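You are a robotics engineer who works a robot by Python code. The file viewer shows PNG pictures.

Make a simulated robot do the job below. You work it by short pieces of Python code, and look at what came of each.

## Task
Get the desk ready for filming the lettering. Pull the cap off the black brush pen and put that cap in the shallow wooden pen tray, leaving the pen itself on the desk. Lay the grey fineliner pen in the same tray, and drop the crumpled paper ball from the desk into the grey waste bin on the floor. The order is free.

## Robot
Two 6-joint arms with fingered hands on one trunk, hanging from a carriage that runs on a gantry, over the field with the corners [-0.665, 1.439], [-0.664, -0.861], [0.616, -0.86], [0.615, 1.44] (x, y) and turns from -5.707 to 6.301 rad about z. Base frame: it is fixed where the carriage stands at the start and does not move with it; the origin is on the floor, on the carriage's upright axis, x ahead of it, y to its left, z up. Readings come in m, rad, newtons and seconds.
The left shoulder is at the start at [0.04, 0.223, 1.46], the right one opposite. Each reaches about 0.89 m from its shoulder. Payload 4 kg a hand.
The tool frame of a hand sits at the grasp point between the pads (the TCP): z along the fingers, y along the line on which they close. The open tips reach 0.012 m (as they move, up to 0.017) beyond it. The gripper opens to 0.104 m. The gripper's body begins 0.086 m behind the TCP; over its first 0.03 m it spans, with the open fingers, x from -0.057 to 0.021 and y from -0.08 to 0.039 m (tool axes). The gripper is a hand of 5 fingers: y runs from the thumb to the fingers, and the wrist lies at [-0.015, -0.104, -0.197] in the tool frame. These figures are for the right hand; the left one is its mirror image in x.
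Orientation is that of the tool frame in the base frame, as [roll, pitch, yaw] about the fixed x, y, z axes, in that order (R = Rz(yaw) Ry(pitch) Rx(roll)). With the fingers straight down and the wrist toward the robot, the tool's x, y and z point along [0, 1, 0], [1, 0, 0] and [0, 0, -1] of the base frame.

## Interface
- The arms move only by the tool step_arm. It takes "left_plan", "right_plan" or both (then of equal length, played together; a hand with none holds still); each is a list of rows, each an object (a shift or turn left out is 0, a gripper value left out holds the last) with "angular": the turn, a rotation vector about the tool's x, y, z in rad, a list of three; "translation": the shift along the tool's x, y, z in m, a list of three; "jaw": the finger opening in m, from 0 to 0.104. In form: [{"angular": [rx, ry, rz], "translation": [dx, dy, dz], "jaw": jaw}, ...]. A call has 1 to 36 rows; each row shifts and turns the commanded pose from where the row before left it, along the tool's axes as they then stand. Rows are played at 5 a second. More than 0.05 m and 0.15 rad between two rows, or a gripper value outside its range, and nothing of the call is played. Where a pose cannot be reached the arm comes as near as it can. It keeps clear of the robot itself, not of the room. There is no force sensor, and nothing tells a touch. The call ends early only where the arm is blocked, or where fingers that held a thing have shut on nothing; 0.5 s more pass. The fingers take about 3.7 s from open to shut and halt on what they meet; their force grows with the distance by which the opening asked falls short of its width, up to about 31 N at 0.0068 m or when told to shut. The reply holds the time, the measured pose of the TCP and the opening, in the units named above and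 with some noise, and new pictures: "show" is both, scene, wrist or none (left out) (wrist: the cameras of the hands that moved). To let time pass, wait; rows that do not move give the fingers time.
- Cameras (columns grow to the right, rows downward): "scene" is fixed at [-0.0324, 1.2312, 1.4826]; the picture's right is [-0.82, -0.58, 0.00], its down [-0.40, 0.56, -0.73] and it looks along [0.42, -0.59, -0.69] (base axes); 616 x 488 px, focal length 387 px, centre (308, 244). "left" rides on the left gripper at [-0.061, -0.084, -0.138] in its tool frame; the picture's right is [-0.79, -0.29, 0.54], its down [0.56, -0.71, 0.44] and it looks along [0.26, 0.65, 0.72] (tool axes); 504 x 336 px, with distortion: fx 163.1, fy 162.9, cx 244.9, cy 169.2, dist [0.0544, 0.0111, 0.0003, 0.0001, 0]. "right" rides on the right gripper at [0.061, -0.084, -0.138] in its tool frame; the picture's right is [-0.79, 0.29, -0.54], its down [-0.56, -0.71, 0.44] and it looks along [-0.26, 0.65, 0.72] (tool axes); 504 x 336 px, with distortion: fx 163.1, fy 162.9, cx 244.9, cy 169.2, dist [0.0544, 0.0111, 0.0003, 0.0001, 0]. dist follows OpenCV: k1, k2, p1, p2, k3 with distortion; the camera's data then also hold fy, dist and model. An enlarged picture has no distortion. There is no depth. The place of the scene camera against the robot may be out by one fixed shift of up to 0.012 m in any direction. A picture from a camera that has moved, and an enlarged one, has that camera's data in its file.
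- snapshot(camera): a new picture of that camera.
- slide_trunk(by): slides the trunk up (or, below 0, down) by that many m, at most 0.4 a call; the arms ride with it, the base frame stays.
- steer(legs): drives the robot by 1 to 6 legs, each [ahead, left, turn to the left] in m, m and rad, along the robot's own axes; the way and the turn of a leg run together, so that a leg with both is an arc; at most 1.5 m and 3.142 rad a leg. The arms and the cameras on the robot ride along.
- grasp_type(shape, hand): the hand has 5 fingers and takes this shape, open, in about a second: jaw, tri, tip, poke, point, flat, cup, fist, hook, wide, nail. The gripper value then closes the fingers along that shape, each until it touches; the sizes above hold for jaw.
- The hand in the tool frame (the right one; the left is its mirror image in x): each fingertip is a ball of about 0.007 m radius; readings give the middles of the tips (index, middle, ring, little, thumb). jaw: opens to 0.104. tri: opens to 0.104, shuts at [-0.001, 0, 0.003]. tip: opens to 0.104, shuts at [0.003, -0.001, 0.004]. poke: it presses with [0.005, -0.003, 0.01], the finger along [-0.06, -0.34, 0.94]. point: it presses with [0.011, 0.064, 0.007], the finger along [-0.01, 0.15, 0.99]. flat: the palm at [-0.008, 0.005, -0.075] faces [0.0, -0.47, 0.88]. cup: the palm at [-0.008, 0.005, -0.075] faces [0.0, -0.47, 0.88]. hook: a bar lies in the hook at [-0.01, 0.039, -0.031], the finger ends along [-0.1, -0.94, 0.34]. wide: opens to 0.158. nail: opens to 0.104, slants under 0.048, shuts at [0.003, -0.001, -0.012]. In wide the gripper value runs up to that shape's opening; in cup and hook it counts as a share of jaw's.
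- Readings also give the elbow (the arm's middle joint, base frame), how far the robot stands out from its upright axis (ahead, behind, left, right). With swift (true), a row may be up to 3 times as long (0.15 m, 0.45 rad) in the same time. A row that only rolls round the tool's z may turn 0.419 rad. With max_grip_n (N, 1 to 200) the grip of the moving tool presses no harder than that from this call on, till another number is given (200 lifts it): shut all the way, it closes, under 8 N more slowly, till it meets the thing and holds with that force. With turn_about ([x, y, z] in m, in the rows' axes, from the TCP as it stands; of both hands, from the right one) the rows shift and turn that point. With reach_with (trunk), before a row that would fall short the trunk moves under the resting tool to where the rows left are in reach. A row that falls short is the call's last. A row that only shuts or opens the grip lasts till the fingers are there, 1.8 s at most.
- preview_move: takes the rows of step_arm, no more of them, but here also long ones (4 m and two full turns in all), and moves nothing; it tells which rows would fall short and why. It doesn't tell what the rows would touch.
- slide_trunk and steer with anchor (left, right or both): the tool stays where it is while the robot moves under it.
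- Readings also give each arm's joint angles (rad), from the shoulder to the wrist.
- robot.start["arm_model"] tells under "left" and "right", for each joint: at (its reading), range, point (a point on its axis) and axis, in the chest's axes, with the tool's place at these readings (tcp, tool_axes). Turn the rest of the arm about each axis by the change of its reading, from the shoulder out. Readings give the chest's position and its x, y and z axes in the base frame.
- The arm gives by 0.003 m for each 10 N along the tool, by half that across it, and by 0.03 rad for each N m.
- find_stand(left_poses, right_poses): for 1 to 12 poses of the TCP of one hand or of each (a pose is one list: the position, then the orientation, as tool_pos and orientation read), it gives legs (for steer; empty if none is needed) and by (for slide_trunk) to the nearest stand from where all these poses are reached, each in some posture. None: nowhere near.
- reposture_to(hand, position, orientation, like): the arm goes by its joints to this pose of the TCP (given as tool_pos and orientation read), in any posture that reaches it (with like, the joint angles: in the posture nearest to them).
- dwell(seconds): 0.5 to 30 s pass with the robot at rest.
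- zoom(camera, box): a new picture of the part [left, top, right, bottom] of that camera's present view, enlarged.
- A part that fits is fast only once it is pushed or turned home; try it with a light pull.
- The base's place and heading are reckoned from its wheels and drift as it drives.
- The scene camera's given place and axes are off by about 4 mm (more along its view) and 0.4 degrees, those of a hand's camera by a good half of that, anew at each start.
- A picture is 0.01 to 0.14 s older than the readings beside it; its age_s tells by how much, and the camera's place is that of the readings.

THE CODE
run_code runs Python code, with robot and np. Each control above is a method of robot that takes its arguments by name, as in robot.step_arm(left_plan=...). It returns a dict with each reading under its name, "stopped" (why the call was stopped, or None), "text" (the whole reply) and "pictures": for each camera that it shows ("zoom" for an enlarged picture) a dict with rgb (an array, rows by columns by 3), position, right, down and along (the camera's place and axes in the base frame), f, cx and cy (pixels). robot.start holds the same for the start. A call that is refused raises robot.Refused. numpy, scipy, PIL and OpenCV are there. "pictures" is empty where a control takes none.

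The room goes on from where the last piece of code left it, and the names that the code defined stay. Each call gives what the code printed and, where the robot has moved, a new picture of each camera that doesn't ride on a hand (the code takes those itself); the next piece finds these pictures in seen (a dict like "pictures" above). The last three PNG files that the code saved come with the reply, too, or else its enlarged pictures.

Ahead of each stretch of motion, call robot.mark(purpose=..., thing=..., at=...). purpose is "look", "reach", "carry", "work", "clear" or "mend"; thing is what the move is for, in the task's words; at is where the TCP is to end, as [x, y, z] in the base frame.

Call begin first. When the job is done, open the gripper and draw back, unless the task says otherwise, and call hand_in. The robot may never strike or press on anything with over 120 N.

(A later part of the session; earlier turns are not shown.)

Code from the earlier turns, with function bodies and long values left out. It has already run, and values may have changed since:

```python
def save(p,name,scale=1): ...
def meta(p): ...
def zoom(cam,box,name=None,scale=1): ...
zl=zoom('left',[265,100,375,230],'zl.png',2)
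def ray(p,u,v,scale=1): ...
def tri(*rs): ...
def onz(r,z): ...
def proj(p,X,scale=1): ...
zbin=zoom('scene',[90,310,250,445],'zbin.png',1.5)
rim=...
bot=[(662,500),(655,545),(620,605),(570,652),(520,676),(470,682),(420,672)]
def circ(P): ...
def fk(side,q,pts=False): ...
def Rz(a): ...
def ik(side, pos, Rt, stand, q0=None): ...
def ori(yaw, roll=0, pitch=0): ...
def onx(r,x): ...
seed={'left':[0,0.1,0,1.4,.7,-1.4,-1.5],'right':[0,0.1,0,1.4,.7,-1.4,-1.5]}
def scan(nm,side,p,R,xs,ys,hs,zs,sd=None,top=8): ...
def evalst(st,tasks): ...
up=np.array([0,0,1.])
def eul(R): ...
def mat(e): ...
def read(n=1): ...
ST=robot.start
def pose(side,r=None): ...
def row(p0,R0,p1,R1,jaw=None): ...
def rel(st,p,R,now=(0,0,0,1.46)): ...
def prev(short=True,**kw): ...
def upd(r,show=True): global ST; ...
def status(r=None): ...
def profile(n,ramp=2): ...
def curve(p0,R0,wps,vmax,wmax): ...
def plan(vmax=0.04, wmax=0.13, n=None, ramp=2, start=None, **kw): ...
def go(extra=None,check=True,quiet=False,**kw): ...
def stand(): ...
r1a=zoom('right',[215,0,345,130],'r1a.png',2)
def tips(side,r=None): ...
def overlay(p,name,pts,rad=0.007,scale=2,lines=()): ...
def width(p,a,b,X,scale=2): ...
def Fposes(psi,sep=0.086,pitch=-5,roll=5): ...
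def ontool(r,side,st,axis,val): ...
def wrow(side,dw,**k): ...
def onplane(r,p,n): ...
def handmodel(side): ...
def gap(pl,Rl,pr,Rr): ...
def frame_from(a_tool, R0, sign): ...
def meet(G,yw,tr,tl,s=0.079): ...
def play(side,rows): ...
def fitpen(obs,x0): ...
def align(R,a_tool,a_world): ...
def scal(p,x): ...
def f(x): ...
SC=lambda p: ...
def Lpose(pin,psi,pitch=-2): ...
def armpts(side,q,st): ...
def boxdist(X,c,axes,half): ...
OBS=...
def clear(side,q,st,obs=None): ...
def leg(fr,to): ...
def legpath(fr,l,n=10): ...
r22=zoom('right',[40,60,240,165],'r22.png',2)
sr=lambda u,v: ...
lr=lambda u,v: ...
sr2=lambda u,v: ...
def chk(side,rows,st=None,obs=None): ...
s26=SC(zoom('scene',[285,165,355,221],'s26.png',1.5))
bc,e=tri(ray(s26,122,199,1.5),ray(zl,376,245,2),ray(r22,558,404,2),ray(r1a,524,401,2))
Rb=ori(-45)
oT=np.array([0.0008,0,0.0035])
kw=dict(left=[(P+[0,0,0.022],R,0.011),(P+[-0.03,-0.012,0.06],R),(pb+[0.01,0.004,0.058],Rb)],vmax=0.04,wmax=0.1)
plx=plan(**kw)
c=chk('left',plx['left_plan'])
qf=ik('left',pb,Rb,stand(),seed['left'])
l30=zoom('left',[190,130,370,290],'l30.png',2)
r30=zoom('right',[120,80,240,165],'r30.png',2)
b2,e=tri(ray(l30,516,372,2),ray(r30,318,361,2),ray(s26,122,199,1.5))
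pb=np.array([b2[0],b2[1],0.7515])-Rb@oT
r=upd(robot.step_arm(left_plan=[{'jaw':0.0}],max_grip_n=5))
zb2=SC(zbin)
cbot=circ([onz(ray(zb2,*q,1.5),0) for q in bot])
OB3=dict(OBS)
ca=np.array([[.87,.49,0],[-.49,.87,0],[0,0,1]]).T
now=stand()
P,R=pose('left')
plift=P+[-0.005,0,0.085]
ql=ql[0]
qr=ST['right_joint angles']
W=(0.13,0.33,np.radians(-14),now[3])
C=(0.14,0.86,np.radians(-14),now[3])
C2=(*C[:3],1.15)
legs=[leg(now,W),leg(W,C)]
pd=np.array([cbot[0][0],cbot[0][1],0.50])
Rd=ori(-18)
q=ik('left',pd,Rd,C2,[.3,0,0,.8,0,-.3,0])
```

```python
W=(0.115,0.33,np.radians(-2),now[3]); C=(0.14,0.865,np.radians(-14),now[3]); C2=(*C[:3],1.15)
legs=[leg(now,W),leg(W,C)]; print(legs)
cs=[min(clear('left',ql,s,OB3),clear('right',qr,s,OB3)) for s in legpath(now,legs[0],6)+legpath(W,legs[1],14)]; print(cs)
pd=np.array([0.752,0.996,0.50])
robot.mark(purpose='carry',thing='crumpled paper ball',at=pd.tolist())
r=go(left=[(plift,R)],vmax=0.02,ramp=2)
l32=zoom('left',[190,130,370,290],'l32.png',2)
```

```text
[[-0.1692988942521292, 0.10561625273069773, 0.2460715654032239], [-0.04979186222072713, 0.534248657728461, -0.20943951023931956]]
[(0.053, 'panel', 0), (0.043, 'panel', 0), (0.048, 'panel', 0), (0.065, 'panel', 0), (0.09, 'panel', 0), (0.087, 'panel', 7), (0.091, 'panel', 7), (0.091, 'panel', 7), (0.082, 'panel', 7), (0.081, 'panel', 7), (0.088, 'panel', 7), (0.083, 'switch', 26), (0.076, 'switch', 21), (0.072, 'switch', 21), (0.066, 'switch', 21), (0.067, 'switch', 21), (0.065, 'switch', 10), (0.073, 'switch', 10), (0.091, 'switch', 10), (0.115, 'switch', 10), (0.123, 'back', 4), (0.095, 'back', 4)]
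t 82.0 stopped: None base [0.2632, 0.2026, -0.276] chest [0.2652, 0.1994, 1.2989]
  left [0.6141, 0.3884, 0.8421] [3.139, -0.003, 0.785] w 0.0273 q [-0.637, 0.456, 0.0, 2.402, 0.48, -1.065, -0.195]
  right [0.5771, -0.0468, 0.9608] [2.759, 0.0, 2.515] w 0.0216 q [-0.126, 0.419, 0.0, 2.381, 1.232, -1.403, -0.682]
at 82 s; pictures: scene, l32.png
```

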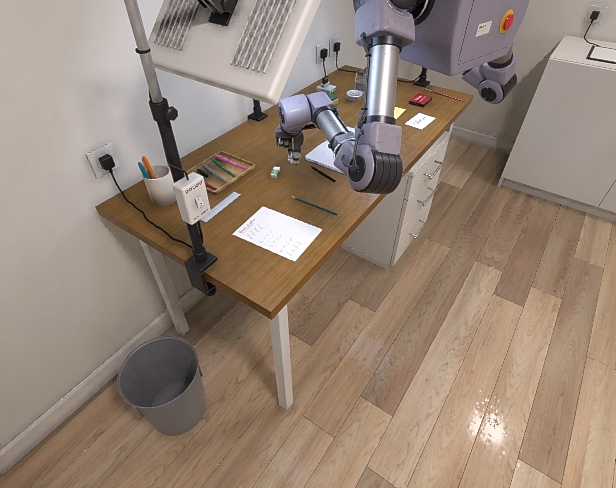

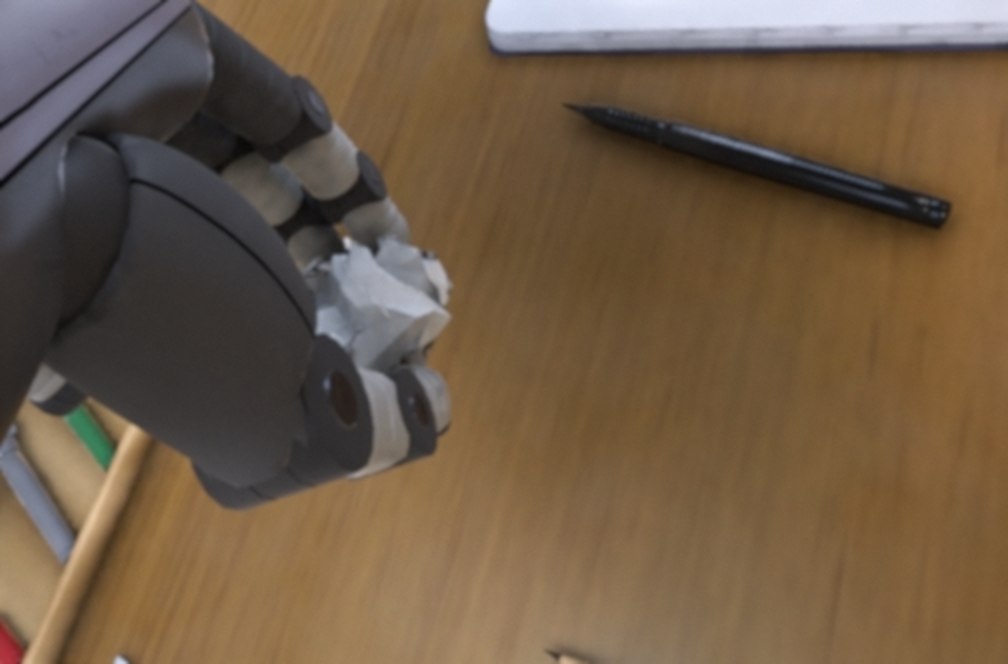

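```python
r=upd(robot.steer(legs=legs)); print(stand())
print(clear('left',ST['left_joint angles'],stand(),OB3),clear('right',ST['right_joint angles'],stand(),OB3))
L33=robot.snapshot(camera='left')['pictures']['left']; save(L33,'L33.png',2)
R33=robot.snapshot(camera='right')['pictures']['right']; save(R33,'R33.png',2)
```

```text
t 86.6 stopped: None base [0.1372, 0.8658, -0.245] chest [0.1379, 0.866, 1.2996]
  left [0.4801, 1.0661, 0.8405] [-3.138, -0.007, 0.818] w 0.0274 q [-0.634, 0.45, 0.0, 2.402, 0.475, -1.075, -0.199]
  right [0.4587, 0.6279, 0.9592] [2.757, -0.001, 2.549] w 0.0216 q [-0.126, 0.417, 0.0, 2.381, 1.232, -1.403, -0.682]
(0.1379, 0.866, np.float64(-0.24648234845067143), 1.2996)
(0.099, 'back', 4) (0.125, 'switch', 10)
at 87 s; pictures: scene, L33.png, R33.png
```

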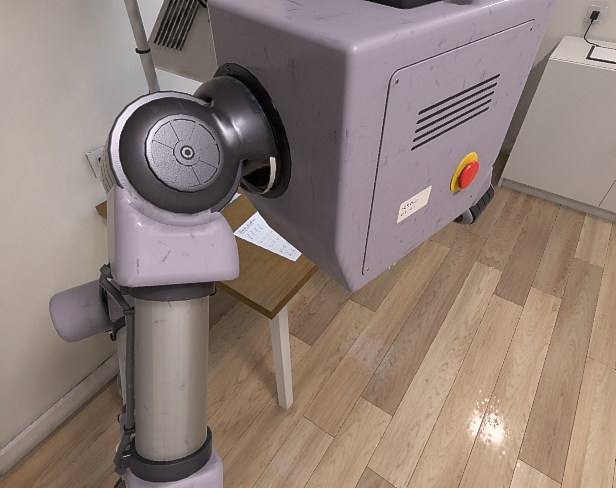

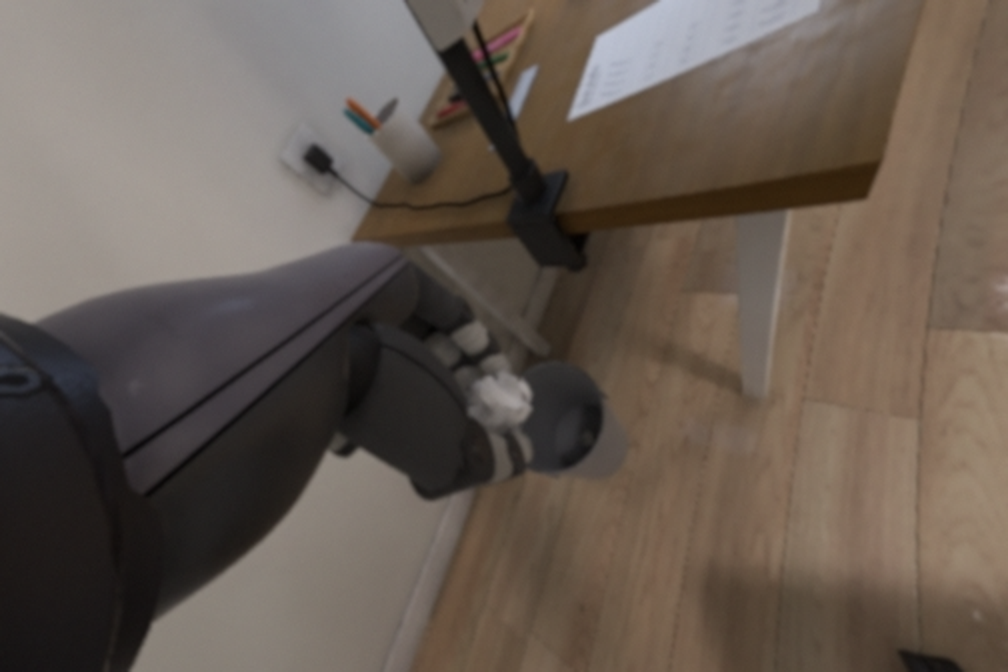

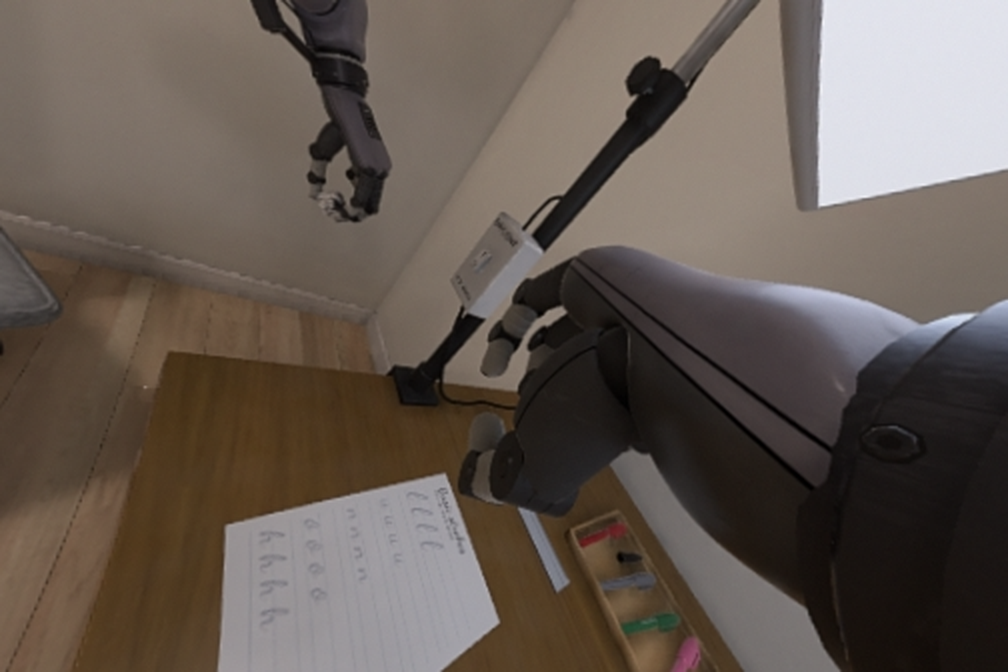

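```python
pc_=onz(ray(R33,499,622,2),.74); print('paper corner',pc_,'desk corner',onz(ray(L33,882,160,2),.74))
rp=[onz(ray(L33,*q,2),0.29) for q in [(526,370),(555,360),(585,370),(602,400),(600,435),(582,462),(555,473),(532,470)]]; print(circ(rp))
assert np.linalg.norm(pc_[:2]-[.625,.542])<0.015 and np.linalg.norm(circ(rp)[0][:2]-pd[:2])<0.025
r=upd(robot.slide_trunk(by=-0.145))
assert r['stopped'] is None and r['left_width']>0.02
Rd=ori(-18); P,R=pose('left')
kw=dict(left=[(np.array([0.66,1.045,0.58]),ori(-25)),(pd,Rd)],vmax=0.04,wmax=0.1)
plx=plan(**kw); c=chk('left',plx['left_plan'],obs=OB3); print(min(c),len(c)); assert min(c)[0]>0.04
r=go(**kw)
L34=robot.snapshot(camera='left')['pictures']['left']; save(L34,'L34.png',2)
```

```text
paper corner [0.6235 0.5452 0.74  ] desk corner [0.3539 0.8375 0.74  ]
(array([0.7454, 0.9906, 0.1292]), np.float64(0.0020376998423787818))
t 88.9 stopped: None base [0.1373, 0.8662, -0.245] chest [0.1378, 0.8653, 1.1546]
  left [0.4803, 1.0663, 0.6967] [-3.138, -0.006, 0.817] w 0.0274 q [-0.634, 0.452, 0.0, 2.402, 0.476, -1.075, -0.197]
  right [0.4595, 0.6292, 0.8155] [2.757, 0.0, 2.55] w 0.0216 q [-0.124, 0.421, 0.0, 2.382, 1.232, -1.403, -0.679]
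(0.067, 'clamp', 36, 0.42) 11
t 91.6 stopped: None base [0.1372, 0.8662, -0.245] chest [0.1378, 0.8654, 1.1546]
  left [0.7501, 0.9964, 0.4991] [-3.142, 0.005, 1.257] w 0.0266 q [0.339, 0.026, 0.0, 0.871, 0.131, -0.569, -0.154]
  right [0.4585, 0.6294, 0.815] [2.757, 0.0, 2.55] w 0.0216 q [-0.126, 0.419, 0.0, 2.381, 1.232, -1.403, -0.682]
at 92 s; pictures: scene, L34.png
```

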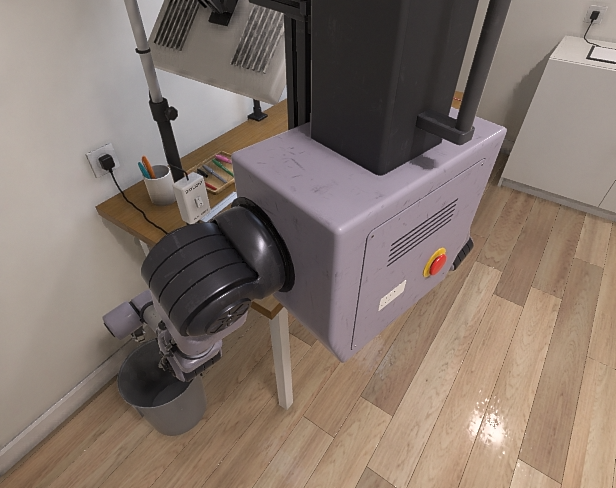

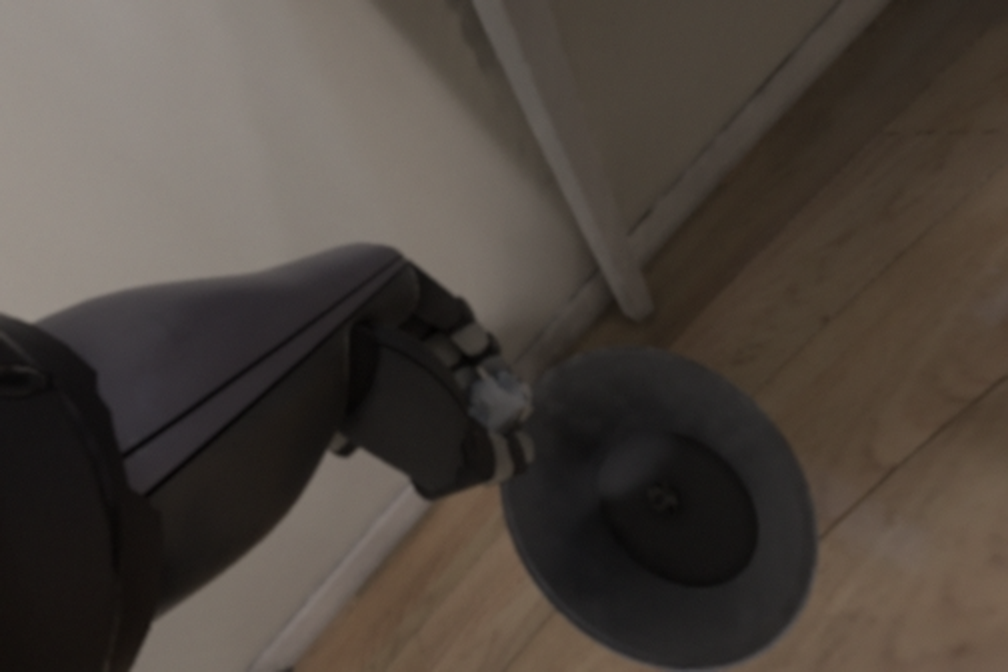

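```python
rp=[onz(ray(L34,*q,2),0.29) for q in [(560,363),(650,349),(740,390),(800,465),(817,540),(795,620),(700,670),(600,642),(530,570),(502,500)]]; cc=circ(rp); print(cc)
assert np.linalg.norm(cc[0][:2]-pose('left')[0][:2])<0.025
def bright(p,name,k=3,scale=2): save({'rgb':np.clip(p['rgb'].astype(float)*k,0,255)},name,scale)
bright(zoom('left',[270,195,400,310]),'b0.png')
robot.mark(purpose='clear',thing='crumpled paper ball',at=[0.56,1.05,0.66])
r=upd(robot.step_arm(left_plan=[{'jaw':0.075},{},{}]))
L35=robot.snapshot(camera='left')['pictures']['left']; bright(L35,'L35.png',1.6)
bright(zoom('left',[270,195,400,310]),'b1.png')
```

```text
(array([0.7463, 0.991 , 0.1285]), np.float64(0.0016755941044376277))
t 93.8 stopped: None base [0.1372, 0.8662, -0.245] chest [0.1378, 0.8654, 1.1546]
  left [0.7503, 0.9967, 0.4992] [3.14, 0.005, 1.257] w 0.0752 q [0.339, 0.026, 0.0, 0.873, 0.129, -0.567, -0.154]
  right [0.4586, 0.6295, 0.8149] [2.757, 0.0, 2.55] w 0.0216 q [-0.126, 0.419, 0.0, 2.381, 1.232, -1.403, -0.682]
at 94 s; pictures: scene, b0.png, L35.png, b1.png
```

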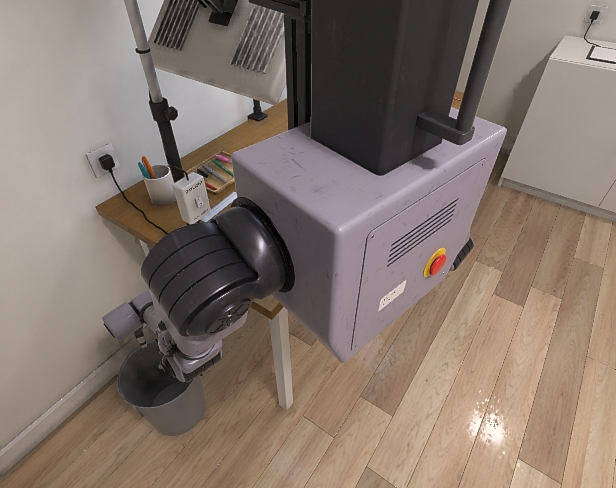

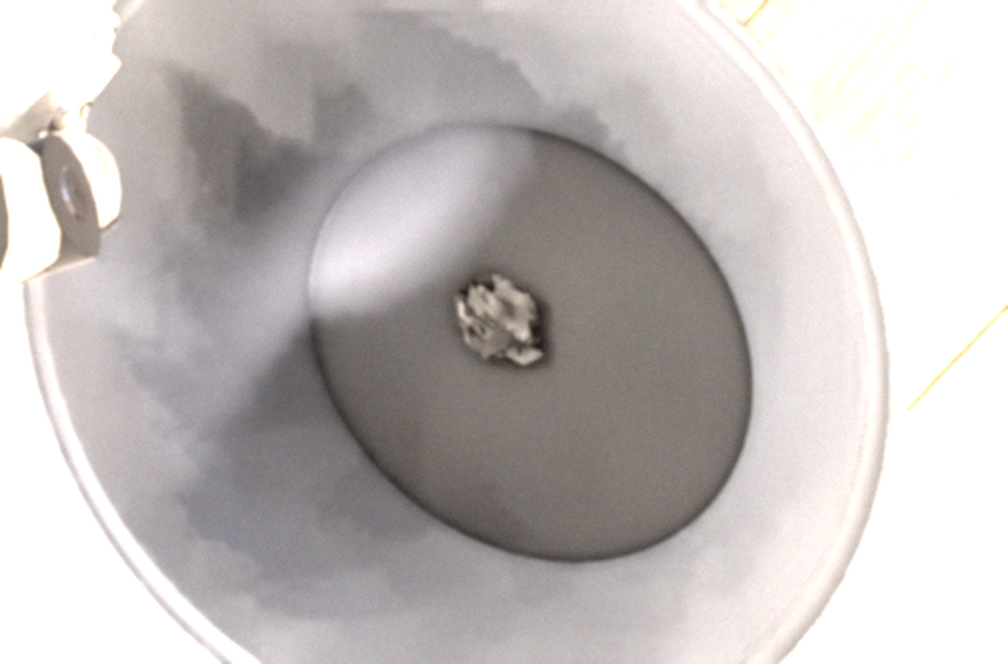

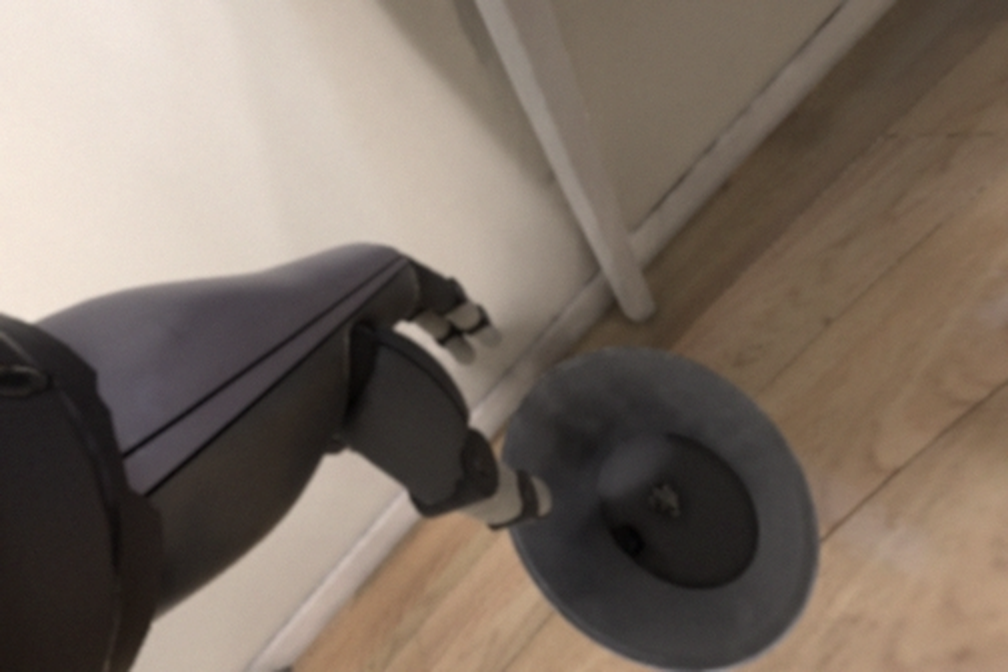

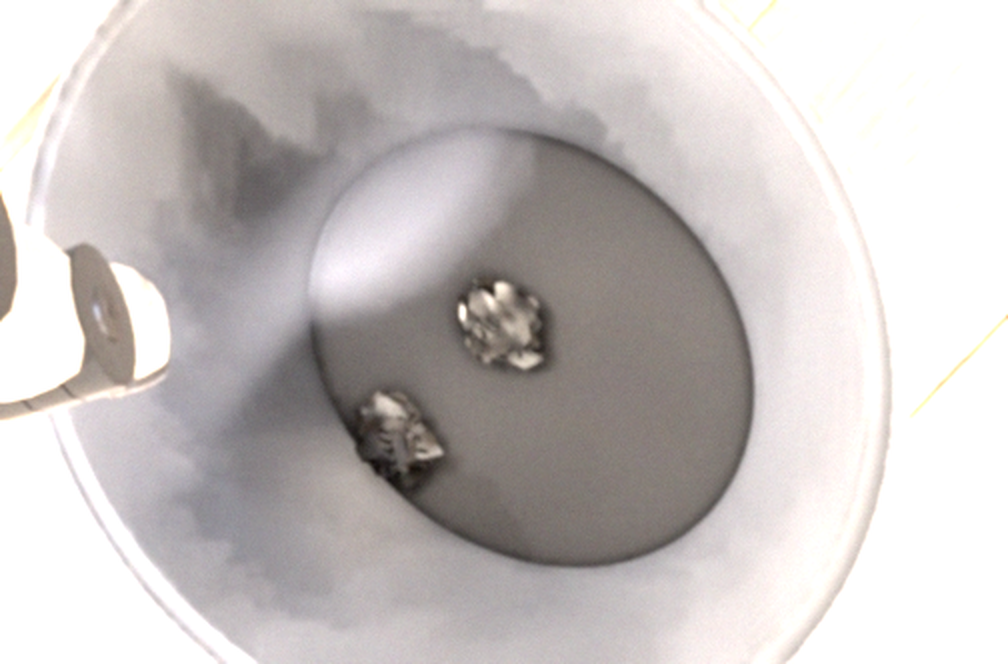

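```python
P,R=pose('right')
kw=dict(left=[(np.array([0.56,1.05,0.70]),Rd)],right=[(P+[0.0,-0.02,0.04],R)],left_jaw=0.1,right_jaw=0.08,vmax=0.035)
plx=plan(**kw); print(min(chk('left',plx['left_plan'],obs=OB3)),min(chk('right',plx['right_plan'],obs=OB3)))
robot.mark(purpose='clear',thing='crumpled paper ball',at=[0.56,1.05,0.70])
r=go(**kw)
Lf=robot.snapshot(camera='left')['pictures']['left']
ub=proj(Lf,[0.75,0.99,0.08]); bright(zoom('left',[ub[0]-45,ub[1]-35,ub[0]+45,ub[1]+35]),'bf.png',2)
print(proj(Lf,[0.57,0.30,0.745]))
zoom('scene',[140,135,260,230],'sf.png',1.5)
up_=proj(Lf,[0.60,0.33,0.745]); 
try: zoom('left',[up_[0]-60,max(0,up_[1]-35),up_[0]+60,max(0,up_[1]-35)+80],'lf.png',2)
except Exception as e: print(e)
```

```text
(0.07, 'clamp', 36, 0.43) (0.065, 'desk', 31, 0.13)
t 96.5 stopped: None base [0.1372, 0.8662, -0.245] chest [0.1379, 0.8655, 1.1546]
  left [0.5618, 1.048, 0.6991] [-3.139, -0.003, 1.256] w 0.0954 q [-0.325, 0.098, 0.0, 2.244, 0.096, -1.272, -0.003]
  right [0.4592, 0.6092, 0.8561] [2.758, -0.002, 2.551] w 0.0794 q [-0.082, 0.634, 0.0, 2.424, 1.367, -1.286, -0.564]
[ 19766.18   -22828.4086]
6763.608835765316 is not a number from 0 to 504
at 96 s; pictures: scene, bf.png, sf.png
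```

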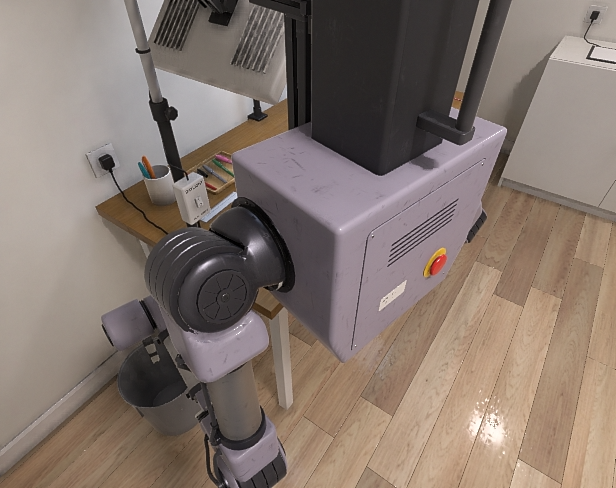

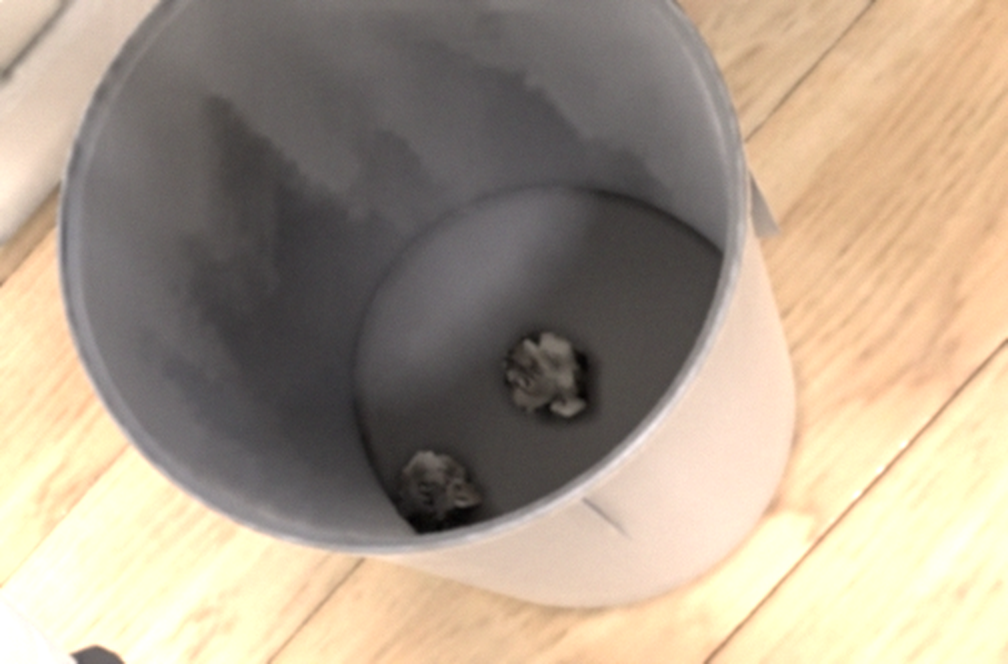

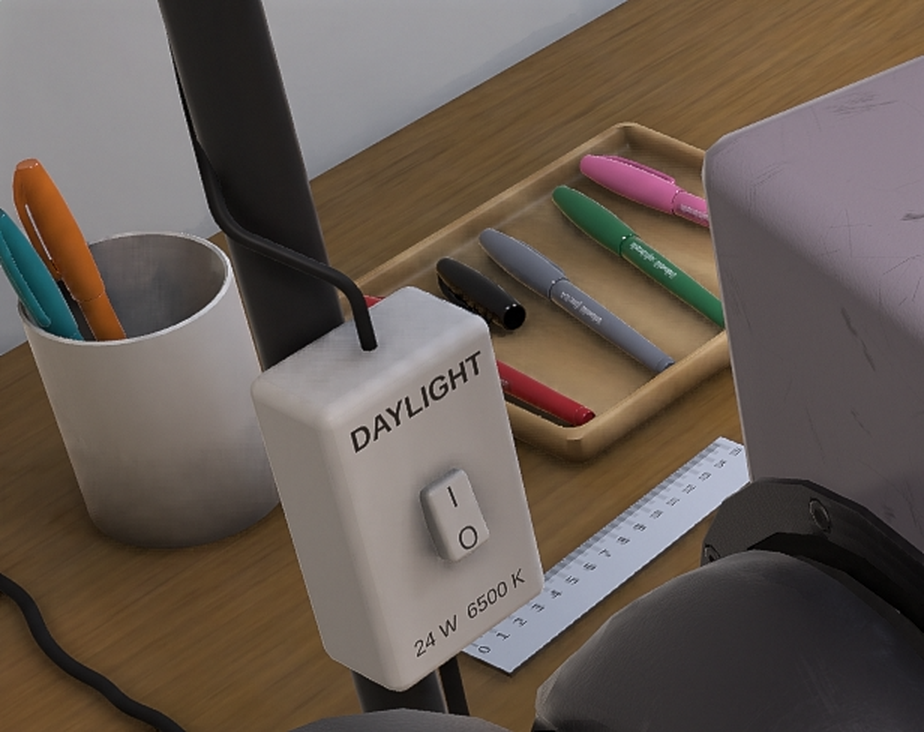

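Request:
hand_in()

```text
Handed in.
```

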